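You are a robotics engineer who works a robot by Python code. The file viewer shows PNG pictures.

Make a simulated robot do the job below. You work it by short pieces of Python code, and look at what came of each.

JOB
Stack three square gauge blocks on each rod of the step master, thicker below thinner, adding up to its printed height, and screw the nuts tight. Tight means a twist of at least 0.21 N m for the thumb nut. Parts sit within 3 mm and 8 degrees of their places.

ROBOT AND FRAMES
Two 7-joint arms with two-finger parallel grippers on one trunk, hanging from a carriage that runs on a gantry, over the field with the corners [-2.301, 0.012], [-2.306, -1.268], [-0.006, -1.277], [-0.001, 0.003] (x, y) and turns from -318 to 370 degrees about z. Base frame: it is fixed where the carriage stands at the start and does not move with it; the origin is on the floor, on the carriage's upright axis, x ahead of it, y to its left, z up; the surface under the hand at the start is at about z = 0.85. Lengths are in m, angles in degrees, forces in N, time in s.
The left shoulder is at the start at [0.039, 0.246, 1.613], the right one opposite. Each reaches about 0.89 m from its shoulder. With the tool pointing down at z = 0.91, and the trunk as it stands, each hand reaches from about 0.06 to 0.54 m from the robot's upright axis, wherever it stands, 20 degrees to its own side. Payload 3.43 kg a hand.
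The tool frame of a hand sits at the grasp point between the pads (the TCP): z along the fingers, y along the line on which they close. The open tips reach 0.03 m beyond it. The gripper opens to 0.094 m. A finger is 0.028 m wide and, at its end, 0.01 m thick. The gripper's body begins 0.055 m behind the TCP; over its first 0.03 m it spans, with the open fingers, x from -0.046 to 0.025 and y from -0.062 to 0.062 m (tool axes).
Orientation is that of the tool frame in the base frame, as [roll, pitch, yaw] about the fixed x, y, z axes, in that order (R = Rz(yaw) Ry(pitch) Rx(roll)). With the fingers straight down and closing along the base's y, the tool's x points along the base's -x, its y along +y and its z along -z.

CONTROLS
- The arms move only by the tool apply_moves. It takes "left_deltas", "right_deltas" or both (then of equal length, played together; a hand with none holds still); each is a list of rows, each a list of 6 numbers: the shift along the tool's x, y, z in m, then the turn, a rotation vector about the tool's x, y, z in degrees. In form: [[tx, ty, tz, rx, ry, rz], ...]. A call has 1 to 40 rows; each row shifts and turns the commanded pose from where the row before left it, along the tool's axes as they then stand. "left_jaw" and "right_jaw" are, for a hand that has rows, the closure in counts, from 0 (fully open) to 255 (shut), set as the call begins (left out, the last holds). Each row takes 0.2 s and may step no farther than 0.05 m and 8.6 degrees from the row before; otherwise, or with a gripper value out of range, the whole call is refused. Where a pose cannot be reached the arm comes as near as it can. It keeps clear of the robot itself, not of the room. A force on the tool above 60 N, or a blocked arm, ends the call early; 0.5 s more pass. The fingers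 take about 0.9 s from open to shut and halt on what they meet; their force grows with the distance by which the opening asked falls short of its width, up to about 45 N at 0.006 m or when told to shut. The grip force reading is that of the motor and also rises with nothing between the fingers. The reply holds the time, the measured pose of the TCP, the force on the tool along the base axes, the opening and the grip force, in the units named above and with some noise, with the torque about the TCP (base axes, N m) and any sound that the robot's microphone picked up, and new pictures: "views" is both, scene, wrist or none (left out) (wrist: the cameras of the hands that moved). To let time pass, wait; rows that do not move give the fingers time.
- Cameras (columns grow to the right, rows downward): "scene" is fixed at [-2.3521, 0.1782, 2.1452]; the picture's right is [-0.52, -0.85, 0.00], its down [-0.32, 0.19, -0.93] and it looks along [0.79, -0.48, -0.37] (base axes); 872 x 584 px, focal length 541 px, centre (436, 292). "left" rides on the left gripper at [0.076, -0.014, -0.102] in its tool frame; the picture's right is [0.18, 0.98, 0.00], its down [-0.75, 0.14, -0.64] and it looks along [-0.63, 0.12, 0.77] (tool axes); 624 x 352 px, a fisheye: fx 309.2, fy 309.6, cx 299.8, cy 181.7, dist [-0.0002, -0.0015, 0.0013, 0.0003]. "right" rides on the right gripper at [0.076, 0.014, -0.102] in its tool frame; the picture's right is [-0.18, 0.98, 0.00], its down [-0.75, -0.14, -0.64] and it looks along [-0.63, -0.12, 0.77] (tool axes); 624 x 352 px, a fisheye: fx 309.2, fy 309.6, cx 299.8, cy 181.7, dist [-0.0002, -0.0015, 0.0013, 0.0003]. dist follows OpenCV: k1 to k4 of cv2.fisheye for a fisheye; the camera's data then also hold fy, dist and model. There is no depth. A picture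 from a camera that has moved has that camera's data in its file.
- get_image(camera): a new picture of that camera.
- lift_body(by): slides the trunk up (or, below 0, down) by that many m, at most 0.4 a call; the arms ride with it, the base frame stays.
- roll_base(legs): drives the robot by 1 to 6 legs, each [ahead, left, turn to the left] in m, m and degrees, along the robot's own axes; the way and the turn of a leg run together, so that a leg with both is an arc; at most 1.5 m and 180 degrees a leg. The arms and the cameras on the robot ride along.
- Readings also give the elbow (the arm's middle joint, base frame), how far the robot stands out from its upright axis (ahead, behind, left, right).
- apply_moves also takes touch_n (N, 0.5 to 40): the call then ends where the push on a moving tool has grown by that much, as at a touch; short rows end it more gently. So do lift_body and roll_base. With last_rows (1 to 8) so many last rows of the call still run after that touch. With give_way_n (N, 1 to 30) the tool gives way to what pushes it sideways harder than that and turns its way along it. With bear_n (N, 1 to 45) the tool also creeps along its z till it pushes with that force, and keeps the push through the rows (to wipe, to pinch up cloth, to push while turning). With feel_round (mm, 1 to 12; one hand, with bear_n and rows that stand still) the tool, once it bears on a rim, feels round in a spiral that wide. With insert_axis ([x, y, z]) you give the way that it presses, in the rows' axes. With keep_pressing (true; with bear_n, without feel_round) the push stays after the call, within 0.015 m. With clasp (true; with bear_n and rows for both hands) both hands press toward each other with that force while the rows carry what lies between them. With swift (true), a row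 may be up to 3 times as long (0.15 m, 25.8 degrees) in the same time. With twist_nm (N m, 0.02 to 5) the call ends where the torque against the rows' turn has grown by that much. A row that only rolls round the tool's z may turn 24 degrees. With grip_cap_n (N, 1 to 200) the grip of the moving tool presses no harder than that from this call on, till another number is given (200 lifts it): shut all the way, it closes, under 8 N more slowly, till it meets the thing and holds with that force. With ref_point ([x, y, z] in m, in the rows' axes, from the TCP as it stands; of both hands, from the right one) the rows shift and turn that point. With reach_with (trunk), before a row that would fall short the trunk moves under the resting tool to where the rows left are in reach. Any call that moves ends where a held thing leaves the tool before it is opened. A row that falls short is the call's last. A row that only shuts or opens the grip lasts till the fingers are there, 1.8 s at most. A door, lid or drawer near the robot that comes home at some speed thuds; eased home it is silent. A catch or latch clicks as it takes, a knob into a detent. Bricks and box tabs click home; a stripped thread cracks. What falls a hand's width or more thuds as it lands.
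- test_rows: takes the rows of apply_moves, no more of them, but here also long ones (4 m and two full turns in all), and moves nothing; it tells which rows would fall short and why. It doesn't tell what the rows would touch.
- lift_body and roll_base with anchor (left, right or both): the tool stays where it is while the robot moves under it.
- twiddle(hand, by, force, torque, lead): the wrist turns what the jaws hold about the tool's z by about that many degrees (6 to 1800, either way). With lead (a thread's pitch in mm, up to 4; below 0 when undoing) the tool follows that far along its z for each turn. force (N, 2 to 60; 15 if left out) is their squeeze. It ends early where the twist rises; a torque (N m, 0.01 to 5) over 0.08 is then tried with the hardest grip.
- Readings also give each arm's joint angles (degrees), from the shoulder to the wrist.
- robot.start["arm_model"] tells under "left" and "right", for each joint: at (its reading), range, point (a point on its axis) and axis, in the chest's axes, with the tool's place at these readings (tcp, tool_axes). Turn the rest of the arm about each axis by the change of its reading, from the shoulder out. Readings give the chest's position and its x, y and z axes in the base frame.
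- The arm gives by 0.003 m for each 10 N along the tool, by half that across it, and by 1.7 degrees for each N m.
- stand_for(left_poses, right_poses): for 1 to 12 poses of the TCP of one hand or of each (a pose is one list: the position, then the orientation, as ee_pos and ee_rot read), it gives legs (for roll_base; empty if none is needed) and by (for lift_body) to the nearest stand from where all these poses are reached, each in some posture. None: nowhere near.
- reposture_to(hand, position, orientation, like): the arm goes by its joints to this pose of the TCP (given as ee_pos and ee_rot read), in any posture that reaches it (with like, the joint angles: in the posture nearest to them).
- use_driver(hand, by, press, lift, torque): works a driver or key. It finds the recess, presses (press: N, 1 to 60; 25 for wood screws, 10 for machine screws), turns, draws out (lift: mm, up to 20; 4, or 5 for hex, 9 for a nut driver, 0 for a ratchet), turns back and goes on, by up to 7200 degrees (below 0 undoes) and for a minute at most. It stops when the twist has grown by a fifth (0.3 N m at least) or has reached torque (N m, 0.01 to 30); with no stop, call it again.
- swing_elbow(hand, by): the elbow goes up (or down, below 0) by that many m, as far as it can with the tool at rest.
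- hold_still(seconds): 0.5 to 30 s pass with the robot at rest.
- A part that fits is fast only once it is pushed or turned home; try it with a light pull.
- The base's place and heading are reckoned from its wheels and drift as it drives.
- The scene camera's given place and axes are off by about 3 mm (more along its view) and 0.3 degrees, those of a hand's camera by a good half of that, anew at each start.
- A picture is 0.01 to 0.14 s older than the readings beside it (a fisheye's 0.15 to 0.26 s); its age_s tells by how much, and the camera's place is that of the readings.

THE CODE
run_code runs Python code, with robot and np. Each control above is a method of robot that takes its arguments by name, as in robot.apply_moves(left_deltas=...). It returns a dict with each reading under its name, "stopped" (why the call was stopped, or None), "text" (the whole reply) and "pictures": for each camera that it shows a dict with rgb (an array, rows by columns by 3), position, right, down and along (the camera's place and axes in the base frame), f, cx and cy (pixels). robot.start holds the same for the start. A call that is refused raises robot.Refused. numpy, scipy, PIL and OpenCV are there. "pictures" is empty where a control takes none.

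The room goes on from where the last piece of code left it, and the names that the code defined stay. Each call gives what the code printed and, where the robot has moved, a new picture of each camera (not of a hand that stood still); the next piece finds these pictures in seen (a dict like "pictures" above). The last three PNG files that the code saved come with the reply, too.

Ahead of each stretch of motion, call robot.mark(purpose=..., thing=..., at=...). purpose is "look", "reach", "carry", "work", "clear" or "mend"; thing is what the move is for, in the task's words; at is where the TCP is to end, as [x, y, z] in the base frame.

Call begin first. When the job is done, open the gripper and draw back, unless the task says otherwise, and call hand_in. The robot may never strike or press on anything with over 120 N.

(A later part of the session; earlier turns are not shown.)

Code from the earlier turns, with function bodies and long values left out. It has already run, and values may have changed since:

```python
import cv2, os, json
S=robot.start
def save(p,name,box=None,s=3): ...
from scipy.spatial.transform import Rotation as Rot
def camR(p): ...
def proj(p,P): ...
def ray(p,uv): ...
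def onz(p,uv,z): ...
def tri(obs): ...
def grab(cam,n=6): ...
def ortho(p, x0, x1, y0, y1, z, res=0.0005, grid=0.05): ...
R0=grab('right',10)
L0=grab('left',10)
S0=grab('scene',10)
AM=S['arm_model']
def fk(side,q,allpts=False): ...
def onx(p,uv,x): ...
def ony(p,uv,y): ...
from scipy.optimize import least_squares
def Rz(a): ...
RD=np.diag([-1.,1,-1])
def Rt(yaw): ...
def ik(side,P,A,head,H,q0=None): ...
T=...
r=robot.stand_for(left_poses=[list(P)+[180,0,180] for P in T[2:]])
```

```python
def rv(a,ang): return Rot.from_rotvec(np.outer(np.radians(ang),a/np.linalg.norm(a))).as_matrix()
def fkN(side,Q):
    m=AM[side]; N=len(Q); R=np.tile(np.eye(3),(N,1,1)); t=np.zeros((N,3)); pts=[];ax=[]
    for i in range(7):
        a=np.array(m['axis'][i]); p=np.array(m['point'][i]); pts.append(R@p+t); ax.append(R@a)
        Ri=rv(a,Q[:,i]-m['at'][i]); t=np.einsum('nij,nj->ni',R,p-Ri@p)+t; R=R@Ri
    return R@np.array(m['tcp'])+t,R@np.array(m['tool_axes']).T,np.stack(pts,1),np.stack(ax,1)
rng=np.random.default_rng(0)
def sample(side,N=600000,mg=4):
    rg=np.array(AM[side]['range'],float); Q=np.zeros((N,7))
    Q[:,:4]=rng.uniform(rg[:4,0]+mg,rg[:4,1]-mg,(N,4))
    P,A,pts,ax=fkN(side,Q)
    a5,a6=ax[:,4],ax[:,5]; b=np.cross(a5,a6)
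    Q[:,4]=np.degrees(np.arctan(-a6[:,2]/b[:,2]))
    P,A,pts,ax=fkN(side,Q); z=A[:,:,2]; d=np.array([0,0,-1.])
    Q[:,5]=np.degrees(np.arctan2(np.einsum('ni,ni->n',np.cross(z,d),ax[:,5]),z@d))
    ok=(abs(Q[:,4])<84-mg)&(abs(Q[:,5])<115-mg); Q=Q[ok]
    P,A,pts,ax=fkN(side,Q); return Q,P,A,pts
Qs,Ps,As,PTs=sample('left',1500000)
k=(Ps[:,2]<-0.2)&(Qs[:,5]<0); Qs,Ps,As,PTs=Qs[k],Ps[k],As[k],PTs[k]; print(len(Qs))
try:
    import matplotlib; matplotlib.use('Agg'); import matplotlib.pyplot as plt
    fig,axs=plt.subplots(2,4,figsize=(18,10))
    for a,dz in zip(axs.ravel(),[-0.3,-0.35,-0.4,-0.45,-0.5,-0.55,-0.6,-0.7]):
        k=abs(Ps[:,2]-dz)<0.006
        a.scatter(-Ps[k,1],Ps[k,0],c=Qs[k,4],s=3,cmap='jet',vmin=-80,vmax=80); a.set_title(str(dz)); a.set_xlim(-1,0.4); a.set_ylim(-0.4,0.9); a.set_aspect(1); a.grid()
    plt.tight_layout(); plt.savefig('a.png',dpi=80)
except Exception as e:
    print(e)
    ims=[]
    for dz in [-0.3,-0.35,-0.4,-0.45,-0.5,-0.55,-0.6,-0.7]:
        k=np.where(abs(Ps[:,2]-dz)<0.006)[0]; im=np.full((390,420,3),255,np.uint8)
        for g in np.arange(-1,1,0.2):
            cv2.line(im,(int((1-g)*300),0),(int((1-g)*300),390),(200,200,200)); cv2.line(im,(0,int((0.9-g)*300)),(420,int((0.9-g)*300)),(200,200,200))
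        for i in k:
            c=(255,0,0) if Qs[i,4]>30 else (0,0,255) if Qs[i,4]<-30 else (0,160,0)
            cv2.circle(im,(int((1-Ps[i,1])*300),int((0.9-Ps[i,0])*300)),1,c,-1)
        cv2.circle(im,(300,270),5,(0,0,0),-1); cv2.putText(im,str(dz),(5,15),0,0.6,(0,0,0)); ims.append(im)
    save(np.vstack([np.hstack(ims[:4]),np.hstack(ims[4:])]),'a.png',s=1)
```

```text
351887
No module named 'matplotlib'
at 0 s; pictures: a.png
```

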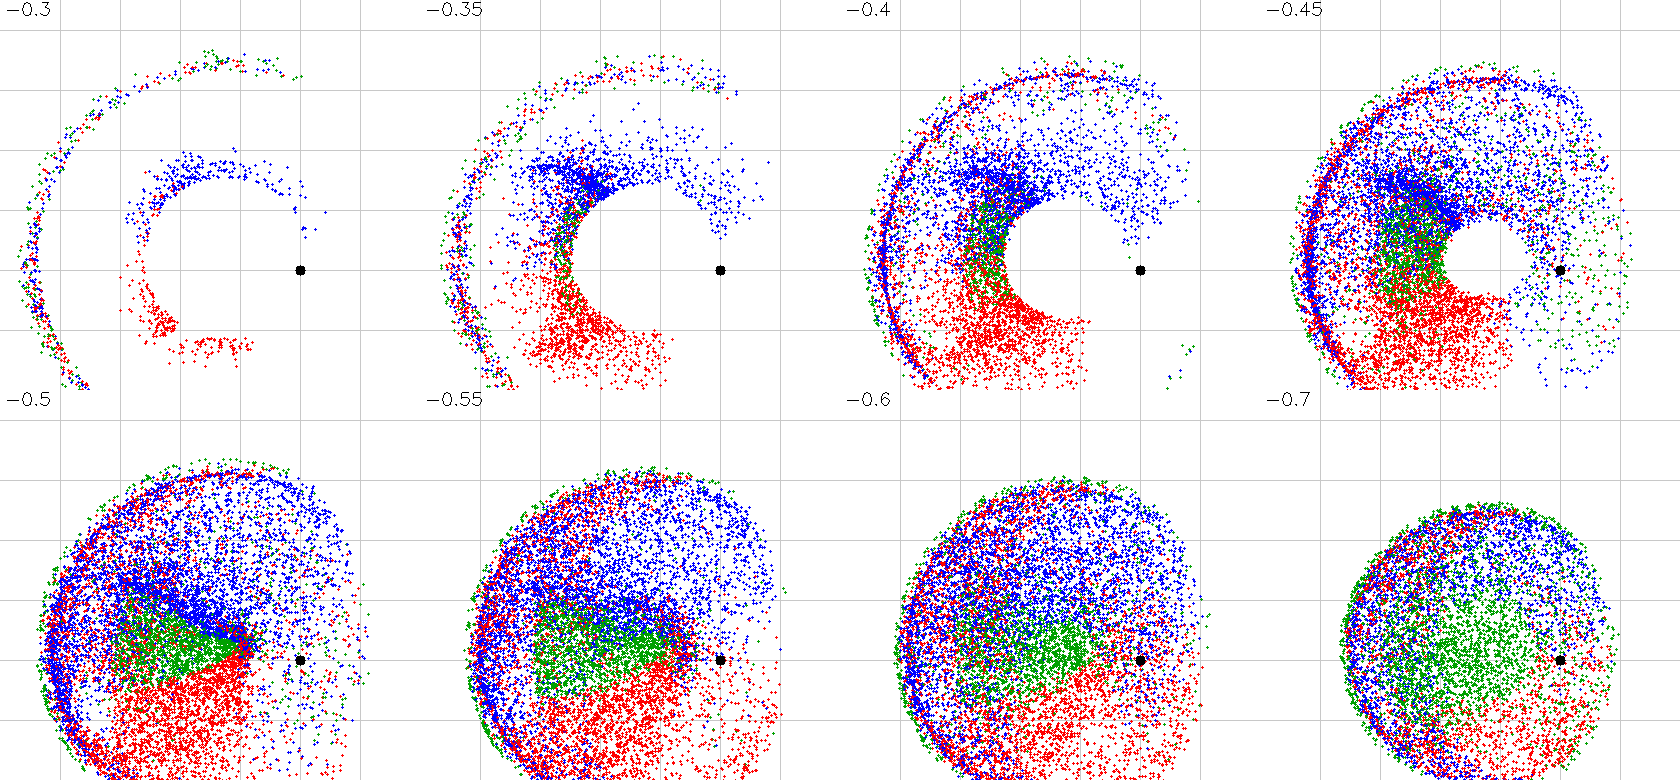

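```python
for i in range(4):
    p=robot.get_image(camera='left')['pictures']['left']; print(p['position'],p['right'],p['along'])
from scipy.spatial.transform import Slerp
st={'r':S}
def pose(r=None,side='left'):
    r=r or st['r']; return np.array(r[side+'_ee_pos'],float),Rot.from_euler('xyz',r[side+'_ee_rot'],degrees=True).as_matrix()
def rows_from(P0,A0,poses):
    rows=[]
    for P,A in poses:
        rows.append(list(A0.T@(np.array(P)-P0))+list(np.degrees(Rot.from_matrix(A0.T@A).as_rotvec()))); P0,A0=np.array(P,float),A
    return [[float(v) for v in r] for r in rows]
def path(P0,A0,wps,step=0.035,astep=7.0,blend=0.03,ease=True):
    """dense polyline through waypoints with rounded corners, sampled to rows"""
    Ps=[np.array(P0,float)]+[np.array(w[0],float) for w in wps]; As=[A0]+[w[1] for w in wps]
    L=[max(np.linalg.norm(Ps[i+1]-Ps[i])/step,np.degrees(Rot.from_matrix(As[i].T@As[i+1]).magnitude())/astep,1e-6) for i in range(len(wps))]
    s=np.r_[0,np.cumsum(L)]; sl=Slerp(s,Rot.from_matrix(np.array(As))); Ps=np.array(Ps)
    def at(u): return np.array([np.interp(u,s,Ps[:,k]) for k in range(3)])
    tot=s[-1]; n=int(np.ceil(tot+(1 if ease else 0)-1e-6)); n=max(n,1)
    w=np.ones(n)
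    if ease and n>=3: w[0]=w[-1]=0.5
    us=np.cumsum(w)/w.sum()*tot; out=[]
    for u in us:
        u=min(u,tot); b=min(blend/step,u,tot-u)
        out.append((np.mean([at(v) for v in np.linspace(u-b,u+b,9)],0),sl(u).as_matrix()))
    return out
P0,A0=pose()
rows=rows_from(P0,A0,path(P0,A0,[((0.25,0.19,1.03),Rt(15))]))
print(np.round(rows,4)); print(robot.test_rows(left_deltas=rows))
save(L0,'a.png',(60,0,380,240),5)
save(R0,'b.png',(240,0,560,200),5)
```

```text
[0.1962 0.2664 1.2387] [-1.841e-01  9.829e-01  1.000e-04] [ 0.6313  0.1184 -0.7665]
[0.1962 0.2664 1.2387] [-1.841e-01  9.829e-01  1.000e-04] [ 0.6313  0.1184 -0.7665]
[0.1962 0.2664 1.2387] [-1.841e-01  9.829e-01  1.000e-04] [ 0.6313  0.1184 -0.7665]
[0.1962 0.2664 1.2387] [-1.841e-01  9.829e-01  1.000e-04] [ 0.6313  0.1184 -0.7665]
[[ 2.30e-03 -9.10e-03  1.07e-02  8.60e-03  1.13e-02 -1.50e+00]
 [ 5.00e-03 -1.80e-02  2.13e-02  1.73e-02  2.25e-02 -3.00e+00]
 [ 5.90e-03 -1.77e-02  2.13e-02  1.73e-02  2.25e-02 -3.00e+00]
 [ 6.80e-03 -1.74e-02  2.13e-02  1.73e-02  2.25e-02 -3.00e+00]
 [ 7.70e-03 -1.70e-02  2.13e-02  1.73e-02  2.25e-02 -3.00e+00]
 [ 4.30e-03 -8.30e-03  1.07e-02  8.60e-03  1.13e-02 -1.50e+00]]
{'stopped': None, 'text': 'every row is in reach', 'every row is in reach': '', 'pictures': {}}
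at 0 s; pictures: scene, a.png, b.png
```

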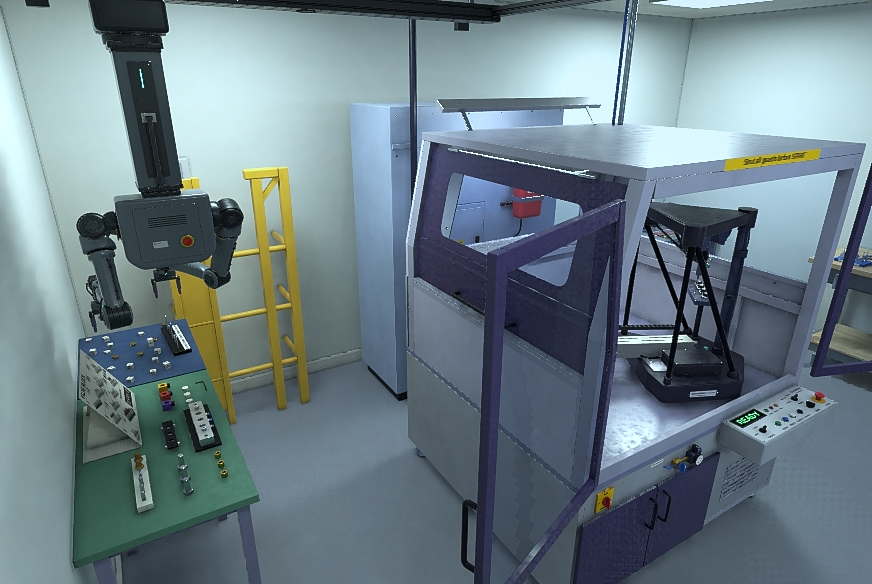

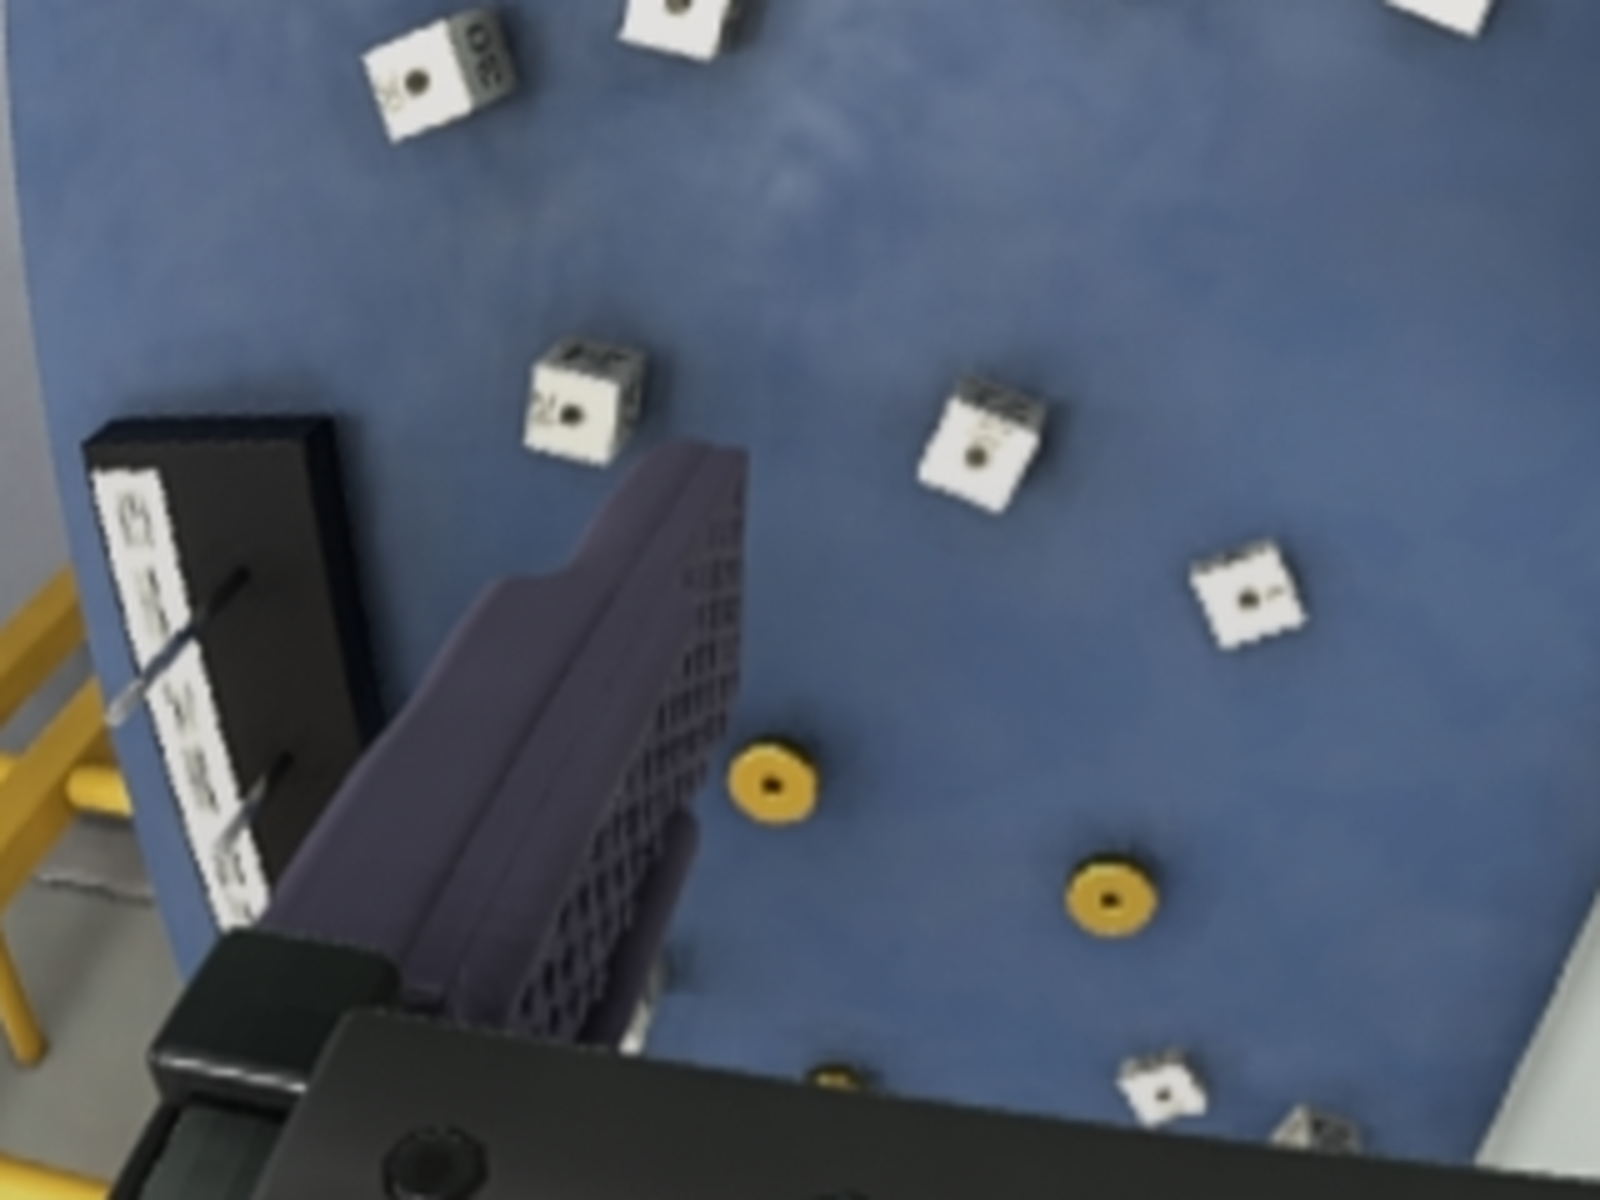

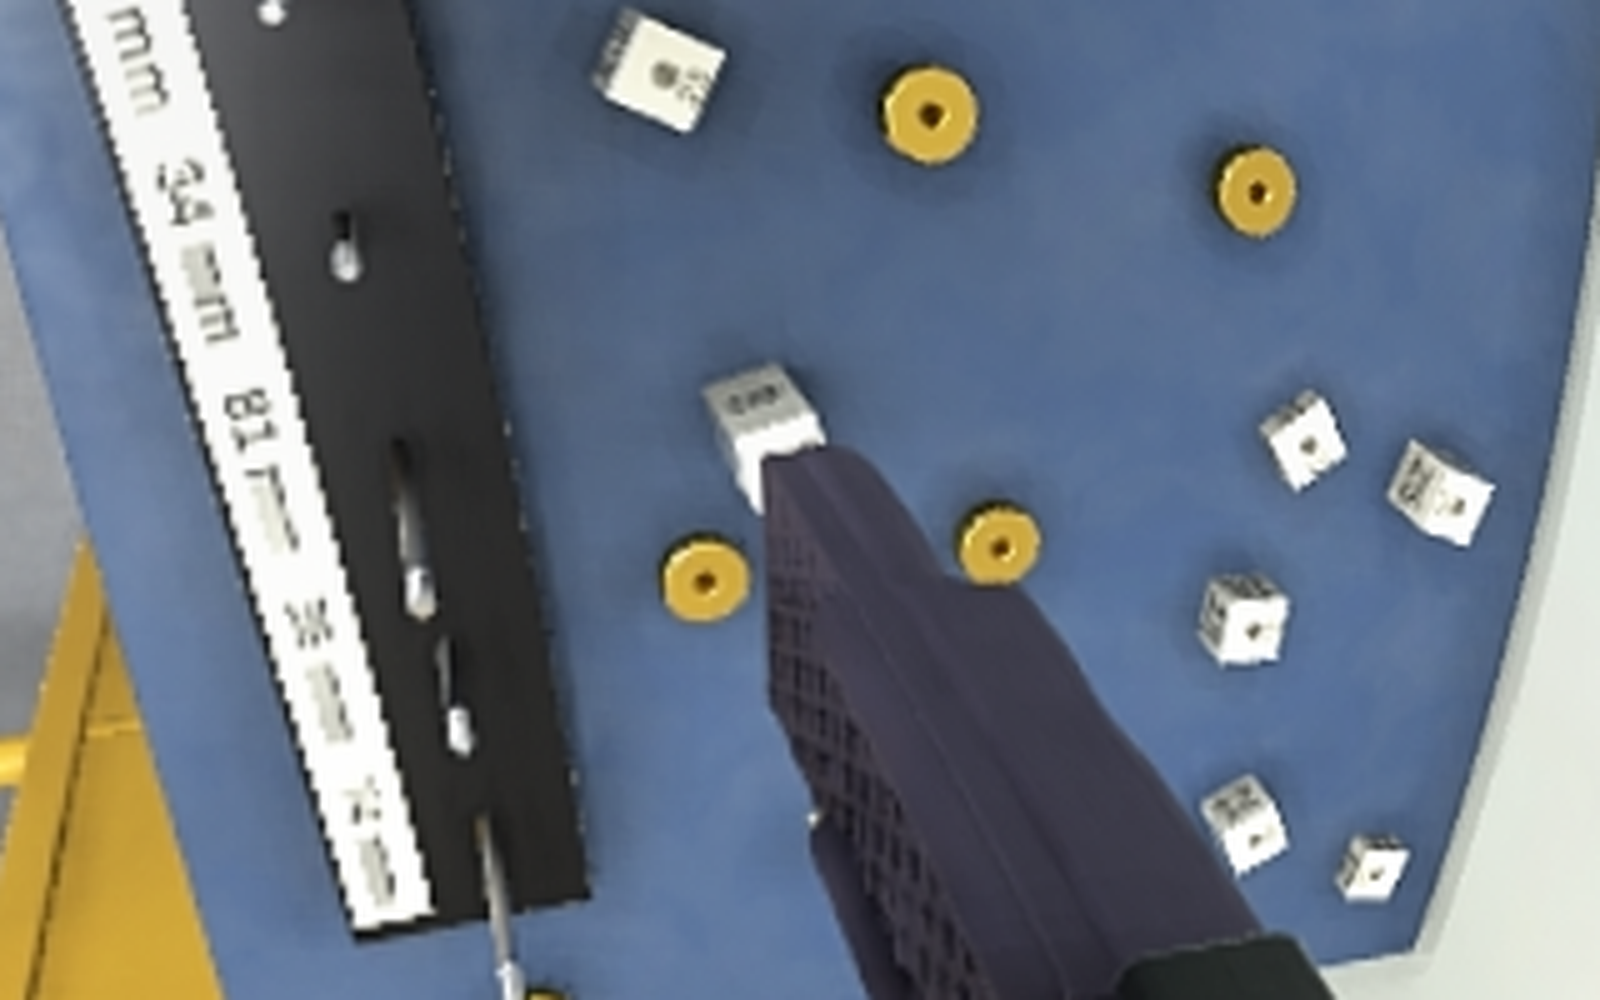

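```python
P0,A0=pose(S); p=S['pictures']['left']
CT0=A0.T@(p['position']-P0); CR0=camR(p)@A0; print(CT0,CR0)
def camat(P,A,ct=None,cr=None,base=None):
    q=dict(base or L0); q['position']=np.array(P)+A@(CT0 if ct is None else ct); M=(CR0 if cr is None else cr)@A.T
    q['right'],q['down'],q['along']=M; return q
near=np.array([(0.27,0.09,.88),(0.25,0.15,.865),(0.21,0.255,.865),(0.216,0.33,.865),(0.36,0.13,.875),(0.36,0.24,.87),(0.395,0.32,.86),(0.157,0.24,0.85),(0.2,0.42,0.85)])
for P,y in [((0.22,0.22,1.0),30),((0.21,0.21,1.0),10),((0.21,0.21,0.98),0),((0.22,0.2,0.98),15)]:
    q=camat(P,Rt(y)); print(P,y,np.round(proj(q,near)).astype(int).tolist(),np.round(np.linalg.norm(near-q['position'],axis=1),2))
```

```text
[ 0.07612186 -0.01402172 -0.10215764] [[ 0.18409955  0.98289924  0.00129417]
 [-0.7545197   0.14221834 -0.64063685]
 [-0.62996124  0.1170601   0.76780614]]
(0.22, 0.22, 1.0) 30 [[128, 26], [207, 41], [341, 82], [393, 139], [129, 128], [224, 184], [268, 229], [370, 21], [448, 169]] [0.26 0.25 0.26 0.29 0.3  0.31 0.37 0.26 0.36]
(0.21, 0.21, 1.0) 10 [[141, 95], [215, 85], [351, 83], [421, 120], [174, 182], [276, 207], [331, 237], [359, 15], [488, 132]] [0.27 0.26 0.26 0.29 0.32 0.33 0.38 0.26 0.35]
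(0.21, 0.21, 0.98) 0 [[142, 131], [216, 108], [359, 84], [441, 112], [193, 210], [302, 222], [364, 244], [354, 9], [514, 113]] [0.27 0.25 0.24 0.27 0.31 0.31 0.36 0.24 0.33]
(0.22, 0.2, 0.98) 15 [[139, 86], [223, 81], [370, 92], [436, 137], [167, 182], [275, 216], [328, 249], [385, 21], [498, 153]] [0.25 0.24 0.24 0.28 0.3  0.31 0.36 0.24 0.35]
at 0 s; pictures: none, as the robot has not moved
```

```python
LOG=[];V={}
def show(r):
    print('t',r.get('t'),'stop',r['stopped'],'pos',r['left_ee_pos'],'rot',r['left_ee_rot'],'F',r['left_wrist_force'],'T',r['left_torque'],'w',r['left_grip_width'],'gf',r['left_finger_force'])
    print('   q',r['left_joint angles'],'elbow',r['left_elbow'],'chest',r['chest position'])
    known=('stopped','text','t','pictures','chest position','chest axes','stands out','robot x, y, heading','trunk travel left (down, up)')
    ex={k:v for k,v in r.items() if k not in known and not k.startswith('right_') and k not in('left_ee_pos','left_ee_rot','left_wrist_force','left_torque','left_grip_width','left_finger_force','left_joint angles','left_elbow')}
    if ex: print('   ',ex)
def done(r): st['r']=r; LOG.append({k:v for k,v in r.items() if k!='pictures'}); show(r); return r
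def go(wps,jaw=None,step=0.035,astep=7.0,blend=0.03,test=True,**kw):
    P0,A0=pose(); rows=rows_from(P0,A0,path(P0,A0,wps,step,astep,blend))
    if test:
        t=robot.test_rows(left_deltas=rows)
        if 'every row is in reach' not in t['text']: print(t['text']); raise RuntimeError('reach')
    if jaw is not None: kw['left_jaw']=int(jaw)
    return done(robot.apply_moves(left_deltas=rows,**kw))
def snap(name,n=5):
    p=grab('left',n); p['r']=dict(st['r']); p['r'].pop('pictures',None); V[name]=p; return p
robot.mark(purpose='look',thing='numbers on the near gauge blocks',at=[0.225,0.215,1.0])
r=go([((0.225,0.215,1.0),Rt(30))]); print(r['text'])
p=snap('s1',8); save(p,'a.png',(60,0,560,260),3.2)
save(ortho(p,0.12,0.5,-0.05,0.48,0.865,0.0004),'b.png',s=1)
```

```text
t 1.7 stop None pos [0.2249, 0.2159, 1.0011] rot [179.9, -0.1, -150.0] F [-0.5, 0.3, 0.5] T [0.02, 0.02, 0.01] w 0.0941 gf 0.0
   q [-31.7, 0.4, -8.2, 107.4, 16.4, -75.6, 21.3] elbow [-0.1115, 0.2433, 1.3105] chest [-0.001, -0.0003, 1.6137]
    {"left joints allow a turn about the tool's z of": [360.0, -50.0]}
t: 1.7
left_ee_pos: [0.2249, 0.2159, 1.0011]
left_ee_rot: [179.9, -0.1, -150.0]
left_wrist_force: [-0.5, 0.3, 0.5]
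left_torque: [0.02, 0.02, 0.01]
left_grip_width: 0.0941
left_finger_force: 0.0
left_joint angles: [-31.7, 0.4, -8.2, 107.4, 16.4, -75.6, 21.3]
left_elbow: [-0.1115, 0.2433, 1.3105]
right_ee_pos: [0.4641, 0.0136, 1.1764]
right_ee_rot: [-179.9, 0.0, -180.0]
right_wrist_force: [0.1, 0.0, 0.2]
right_torque: [0.01, -0.01, -0.01]
right_grip_width: 0.094
right_finger_force: 0.1
right_joint angles: [17.6, -8.3, -34.2, 85.6, 12.3, -105.1, 23.0]
right_elbow: [0.1635, -0.1803, 1.3022]
left joints allow a turn about the tool's z of: [360.0, -50.0]
trunk travel left (down, up): [-0.766, 0.015]
robot x, y, heading: [0.0008, -0.0004, 0.3]
stands out: [0.515, 0.179, 0.305, 0.311]
chest position: [-0.001, -0.0003, 1.6137]
chest axes: [[1.0, 0.0, 0.0001], [0.0, 1.0, 0.0001], [-0.0001, -0.0001, 1.0]]
at 2 s; pictures: scene, left, a.png, b.png
```

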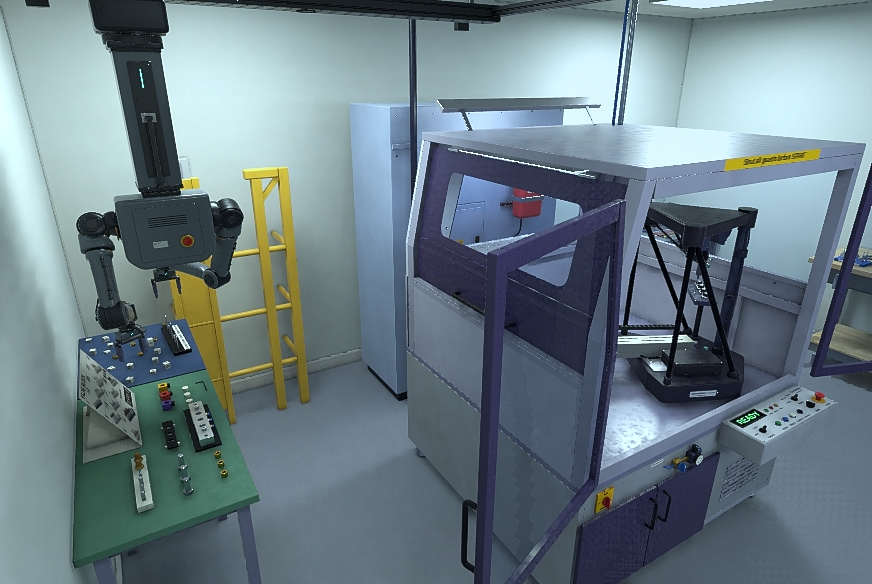

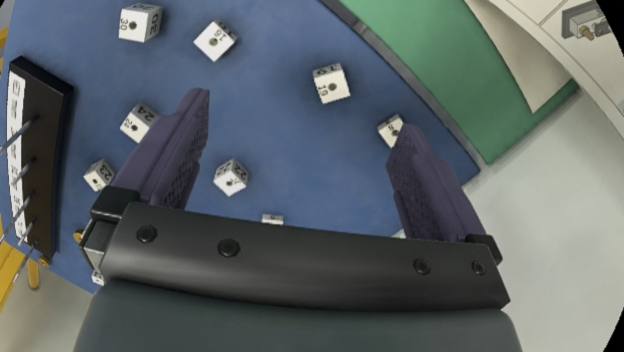

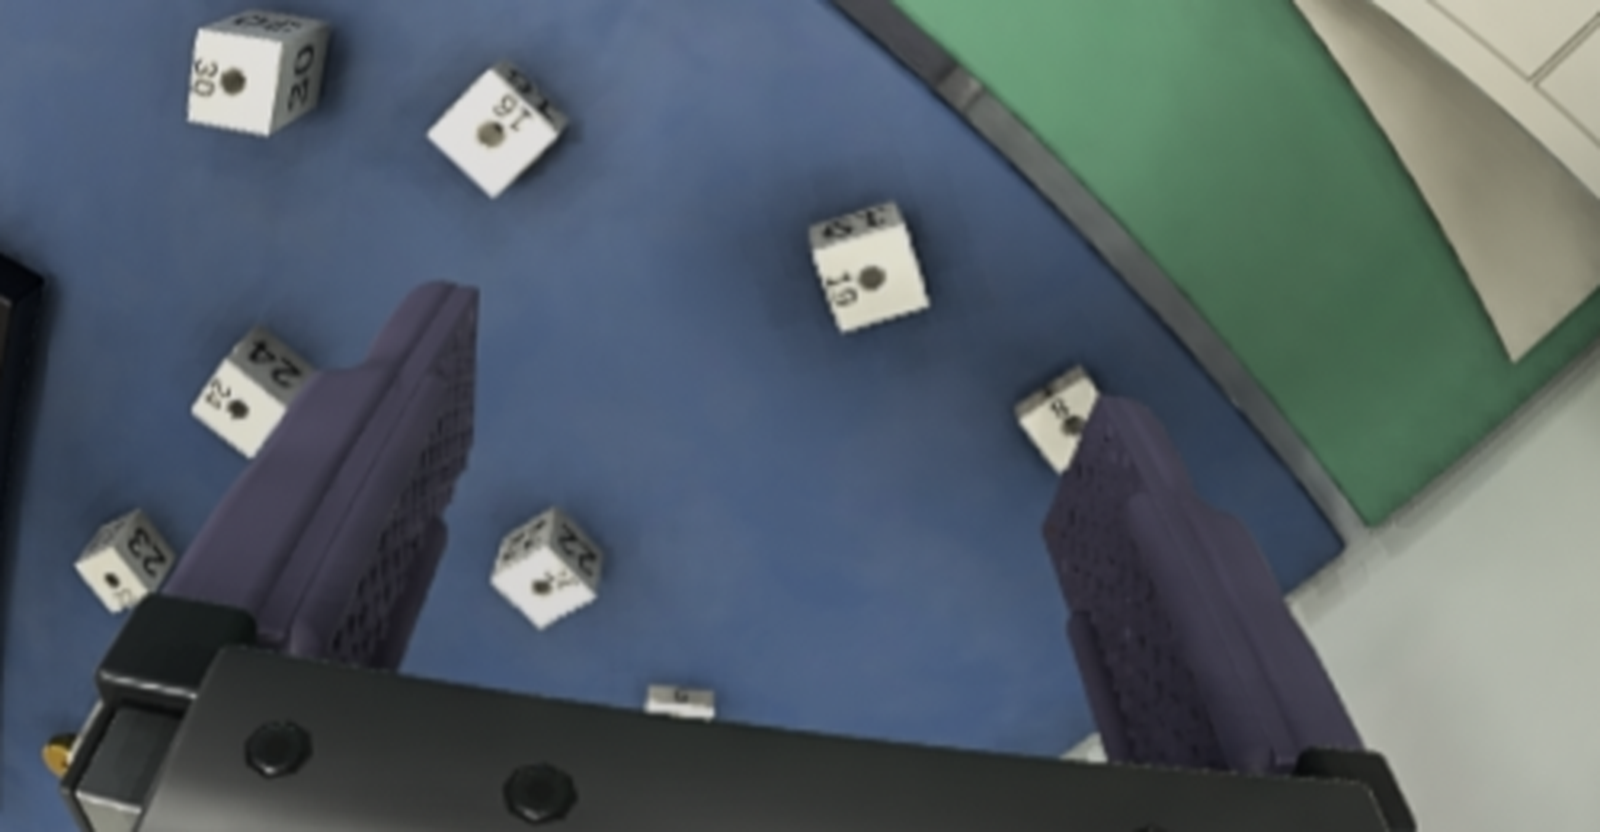

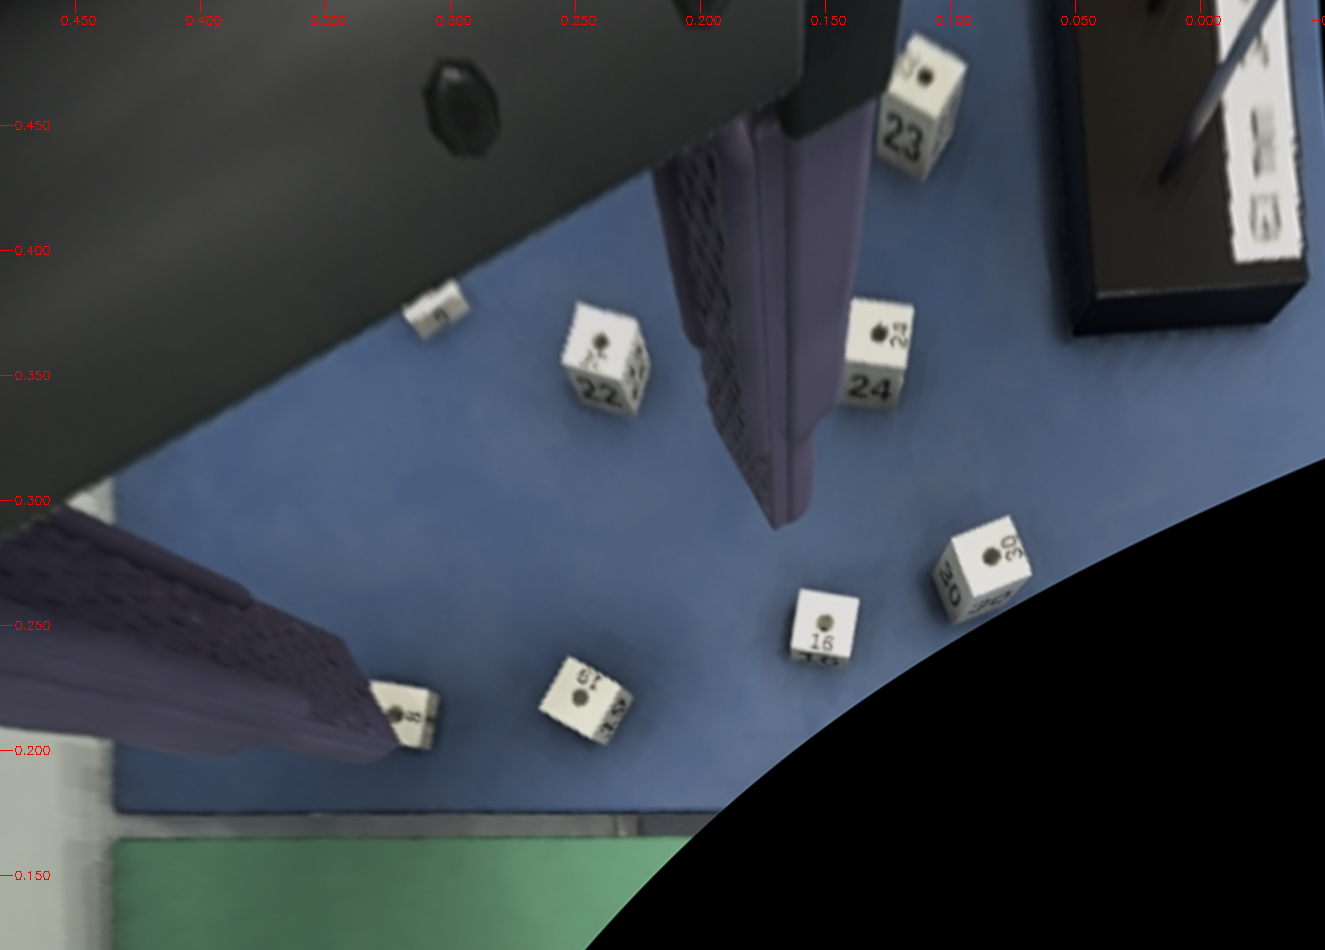

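```python
robot.mark(purpose='reach',thing='step master and far gauge blocks',at=[0.31,-0.005,1.0])
r=done(robot.roll_base(legs=[[0,0,-45]])); print(r['robot x, y, heading'],r['chest axes'])
r=done(robot.lift_body(by=-0.14,anchor='left')); print(r['robot x, y, heading'],r['chest axes'],r['right_ee_pos'])
p=snap('s2',8); save(p,'a.png',(100,0,600,260),3.2)
save(ortho(p,0.22,0.6,-0.08,0.4,0.87,0.0004),'b.png',s=1)
```

```text
t 5.0 stop None pos [0.3111, -0.0103, 1.0004] rot [179.9, -0.1, 164.9] F [0.3, -1.1, -0.4] T [-0.02, 0.0, -0.05] w 0.0941 gf 0.1
   q [-31.6, 0.3, -8.2, 107.3, 16.4, -75.6, 21.3] elbow [0.0936, 0.2513, 1.3078] chest [-0.001, -0.0004, 1.6139]
[-0.002, -0.0008, -45.3] [[0.704, -0.7102, 0.0], [0.7102, 0.704, 0.0001], [0.0, -0.0001, 1.0]]
t 7.7 stop None pos [0.311, -0.0102, 1.0008] rot [179.9, -0.2, 164.9] F [0.3, 0.0, -0.3] T [0.0, 0.0, 0.0] w 0.0941 gf 0.0
   q [-33.1, 14.4, -16.6, 132.0, 21.1, -97.1, 30.8] elbow [0.1449, 0.308, 1.1804] chest [-0.0007, 0.0002, 1.475]
[-0.002, -0.0008, -45.3] [[0.7038, -0.7104, 0.0], [0.7104, 0.7038, 0.0], [0.0, 0.0, 1.0]] [0.3349, -0.3211, 1.0366]
at 8 s; pictures: scene, right, left, a.png, b.png
```

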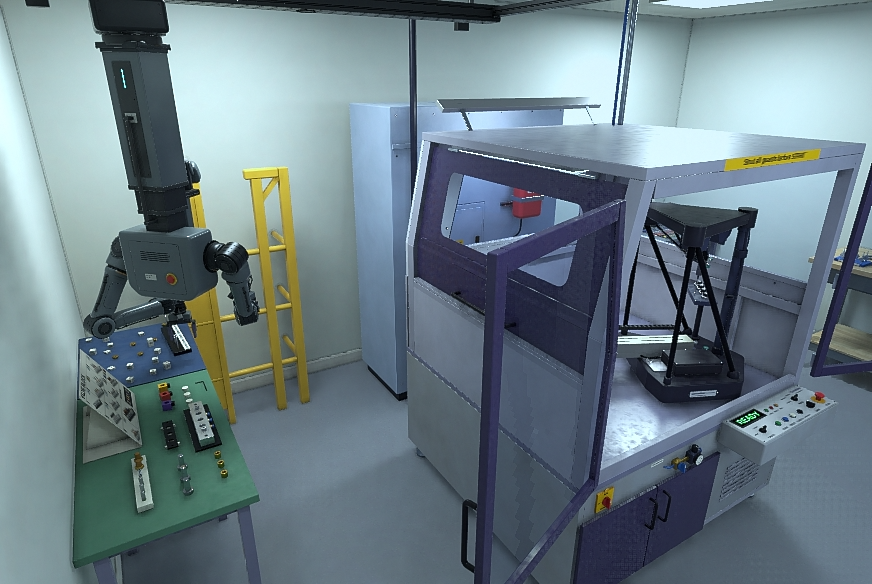

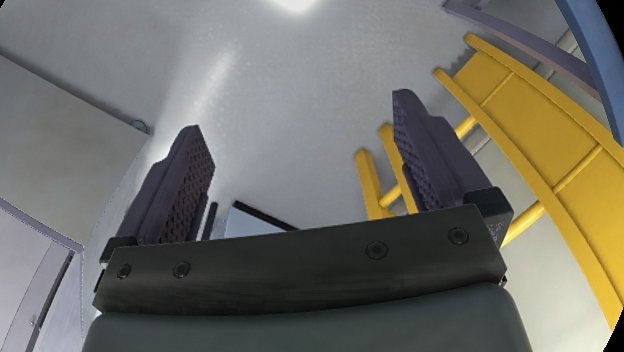

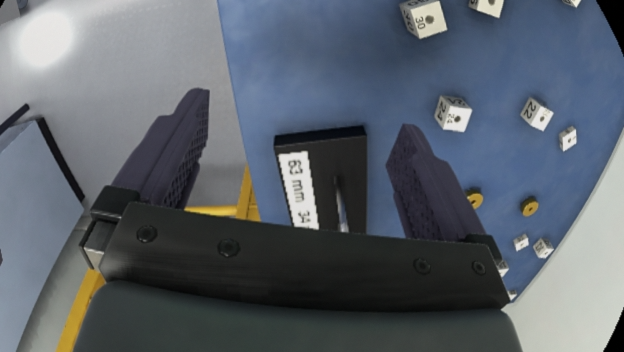

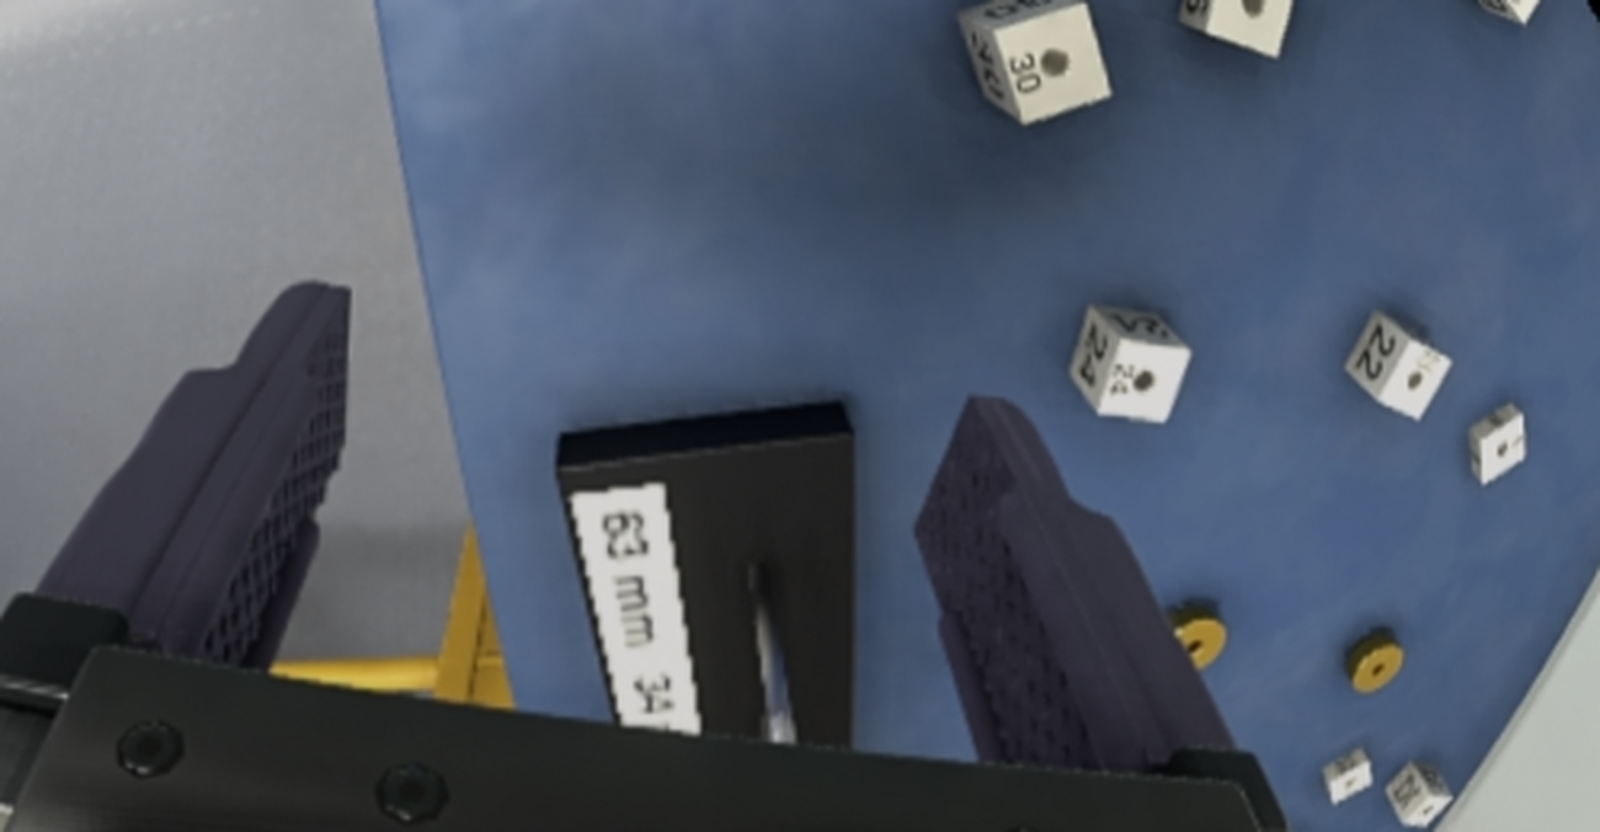

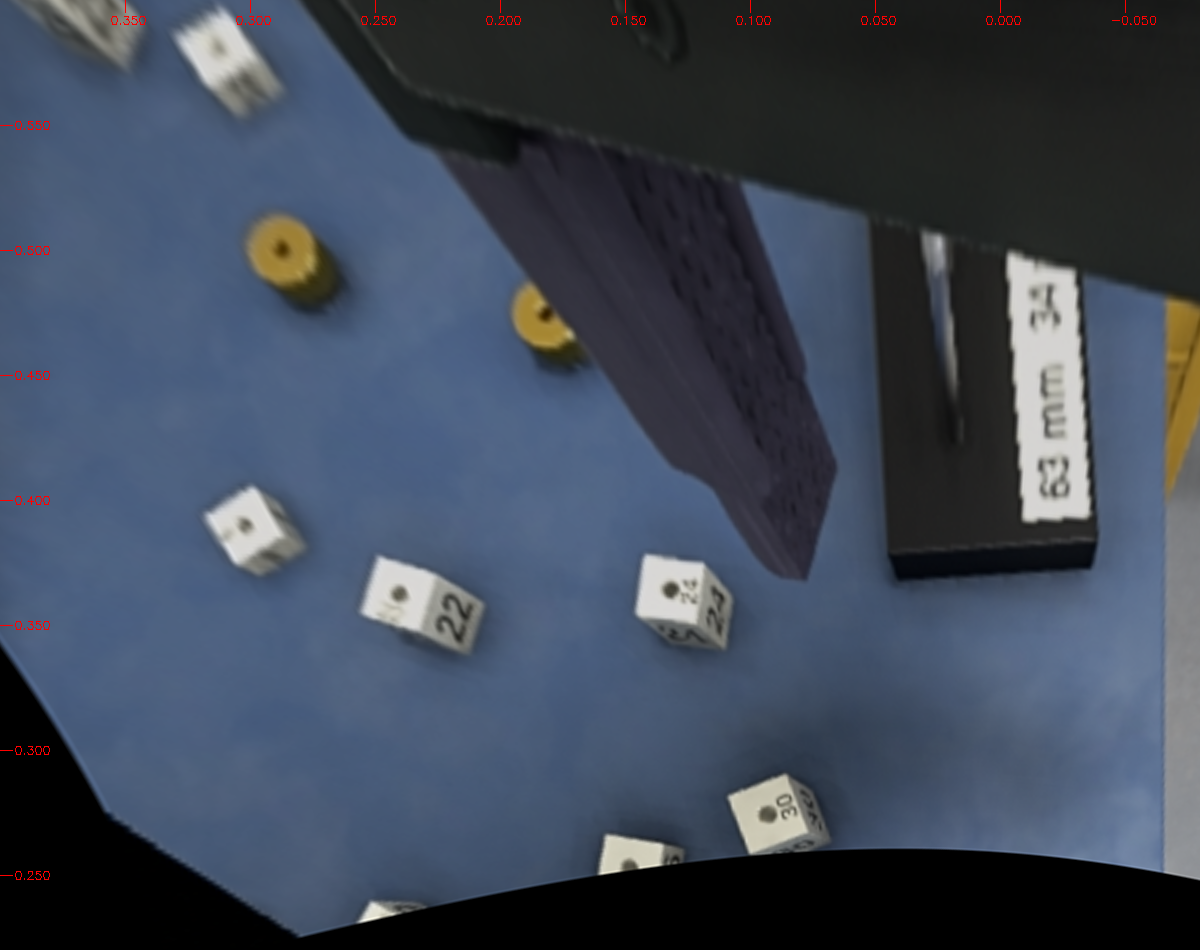

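```python
MASK=np.zeros((352,624),np.uint8)
cv2.fillPoly(MASK,[np.array([(188,86),(212,86),(212,150),(190,208),(402,234),(384,165),(400,120),(420,122),(455,160),(482,228),(512,250),(540,352),(65,352),(80,240),(92,190),(112,180),(152,115)],np.int32)],1)
def vis(q,X,m=10):
    uv=proj(q,X); D=cv2.distanceTransform(1-MASK,cv2.DIST_L2,3); out=[]
    for u,v in uv:
        out.append(0 if not(0<=u<624 and 0<=v<352) else int(min(D[int(v),int(u)],v,u,623-u)))
    return out
lab=np.array([(0.545,-0.012,0.87),(0.615,-0.008,0.87),(0.685,-0.004,0.87),(0.56,0.022,0.97),(0.63,0.026,0.925),(0.49,0.018,0.92),(0.57,0.135,0.89),(0.715,0.165,0.865)])
for P,y in [((0.56,0.03,1.02),0),((0.56,0.0,1.02),0),((0.58,0.05,1.02),0),((0.58,0.02,1.03),10),((0.6,0.03,1.02),5)]:
    q=camat(P,Rt(y)); print(P,y,vis(q,lab),np.round(np.linalg.norm(lab-q['position'],axis=1),2))
far=np.array([(0.788,0.399,.862),(0.75,0.33,.876),(0.66,0.31,.867),(0.615,0.39,.878),(0.595,0.33,.86),(0.715,0.165,0.865)])
res=[]
for x in np.arange(0.54,0.72,0.02):
  for y in np.arange(0.16,0.34,0.02):
    for z in(0.96,0.98,1.0):
      for yw in(0,15,30,45,60):
        q=camat((x,y,z),Rt(yw)); v=vis(q,far)
        if min(v)>14: res.append((round(np.linalg.norm(far-q['position'],axis=1).max(),3),round(x,2),round(y,2),z,yw,v))
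res.sort(); print(*res[:8],sep='\n')
def jac(side,q):
    P,A,pts,ax=fkN(side,np.array([q])); P=P[0]
    return P,A[0],pts[0],np.vstack([np.cross(ax[0],P-pts[0]).T,ax[0].T])
def predict(poses,r=None,H=None,q=None):
    r=r or st['r']; C=np.array(r['chest axes']).T; c=np.array(r['chest position'],float); q=np.array(r['left_joint angles'] if q is None else q,float)
    if H: c[2]=H
    rg=np.array(AM['left']['range'],float); out=[]
    for P,A in poses:
        Pc=C.T@(P-c); Ac=C.T@A
        for it in range(12):
            p,a,pts,J=jac('left',q); e=np.r_[Pc-p,Rot.from_matrix(Ac@a.T).as_rotvec()]
            dq=J.T@np.linalg.solve(J@J.T+1e-4*np.eye(6),e); q=np.clip(q+np.degrees(dq),rg[:,0]+1,rg[:,1]-1)
        out.append((q.copy(),C@pts[3]+c,np.linalg.norm(e[:3])))
    return out
P0,A0=pose()
for o in predict(path(P0,A0,[((0.58,0.03,1.02),Rt(5)),((0.64,0.25,0.98),Rt(30))]))[::2]: print(np.round(o[0]),np.round(o[1],3),round(o[2],4))
```

```text
(0.56, 0.03, 1.02) 0 [33, 33, 38, 69, 53, 0, 18, 8] [0.26 0.29 0.32 0.17 0.25 0.2  0.27 0.38]
(0.56, 0.0, 1.02) 0 [39, 64, 42, 59, 52, 0, 26, 0] [0.26 0.28 0.32 0.17 0.25 0.2  0.29 0.39]
(0.58, 0.05, 1.02) 0 [7, 14, 14, 45, 42, 0, 41, 13] [0.26 0.28 0.31 0.16 0.23 0.2  0.26 0.36]
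(0.58, 0.02, 1.03) 10 [5, 44, 27, 75, 68, 0, 21, 20] [0.26 0.28 0.32 0.17 0.24 0.21 0.29 0.38]
(0.6, 0.03, 1.02) 5 [0, 46, 27, 39, 67, 0, 52, 2] [0.25 0.27 0.3  0.16 0.22 0.21 0.27 0.36]
(np.float64(0.338), np.float64(0.68), np.float64(0.28), 1.0, 30, [16, 58, 70, 32, 31, 15])
(np.float64(0.345), np.float64(0.68), np.float64(0.26), 1.0, 15, [21, 46, 61, 67, 15, 30])
[-32.  12. -14. 131.  22. -98.  28.] [0.142 0.298 1.177] 0.0
[ -26.    6.   -2.  127.   24. -102.   18.] [0.145 0.255 1.158] 0.0
[ -17.    5.    7.  121.   25. -105.   12.] [0.175 0.218 1.144] 0.0
[  -8.    6.   14.  112.   26. -107.    8.] [0.218 0.187 1.138] 0.0
[  -2.    7.   20.  104.   27. -107.    6.] [0.254 0.17  1.14 ] 0.0
[  -2.    7.   29.  101.   28. -105.    2.] [0.256 0.173 1.14 ] 0.0
[  -0.    8.   39.   96.   29. -103.   -1.] [0.266 0.175 1.142] 0.0
[   3.   10.   48.   89.   29. -100.   -4.] [0.286 0.178 1.147] 0.0
at 8 s; pictures: none, as the robot has not moved
```

```python
print(tri([(L0,(82,143)),(R0,(294.3,2))])); print(tri([(L0,(104,169)),(R0,(309,52))]))
print('rod3',onx(R0,(324,119),0.56),'rod5',onx(R0,(342,198),0.70))
robot.mark(purpose='look',thing='printed heights of the step master',at=[0.565,0.02,1.025])
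r=go([((0.40,0.0,1.025),Rt(-9)),((0.565,0.02,1.025),Rt(2))],step=0.04)
p=snap('s3',8); save(p,'a.png',(150,0,600,260),3.4)
save(ortho(p,0.48,0.85,-0.08,0.4,0.87,0.0004),'b.png',s=1)
```

```text
(array([0.42287199, 0.01510111, 0.94747616]), [array([-0.3, -0.4]), array([0.6, 0.5])])
(array([0.48951583, 0.01970577, 0.91743246]), [array([-0.5, -0.6]), array([0.8, 0.7])])
rod3 [0.56       0.02325667 0.95826922] rod5 [0.7        0.03133125 0.94711537]
t 10.2 stop None pos [0.5654, 0.0215, 1.0264] rot [179.8, 0.0, -178.0] F [0.3, 0.4, 0.9] T [0.02, -0.01, -0.01] w 0.0941 gf 0.1
   q [-1.3, 3.1, 22.0, 107.8, 10.2, -108.1, 15.6] elbow [0.2378, 0.1475, 1.134] chest [-0.0019, 0.0006, 1.4751]
    {"left joints allow a turn about the tool's z of": [0.0, -180.0]}
at 10 s; pictures: scene, left, a.png, b.png
```

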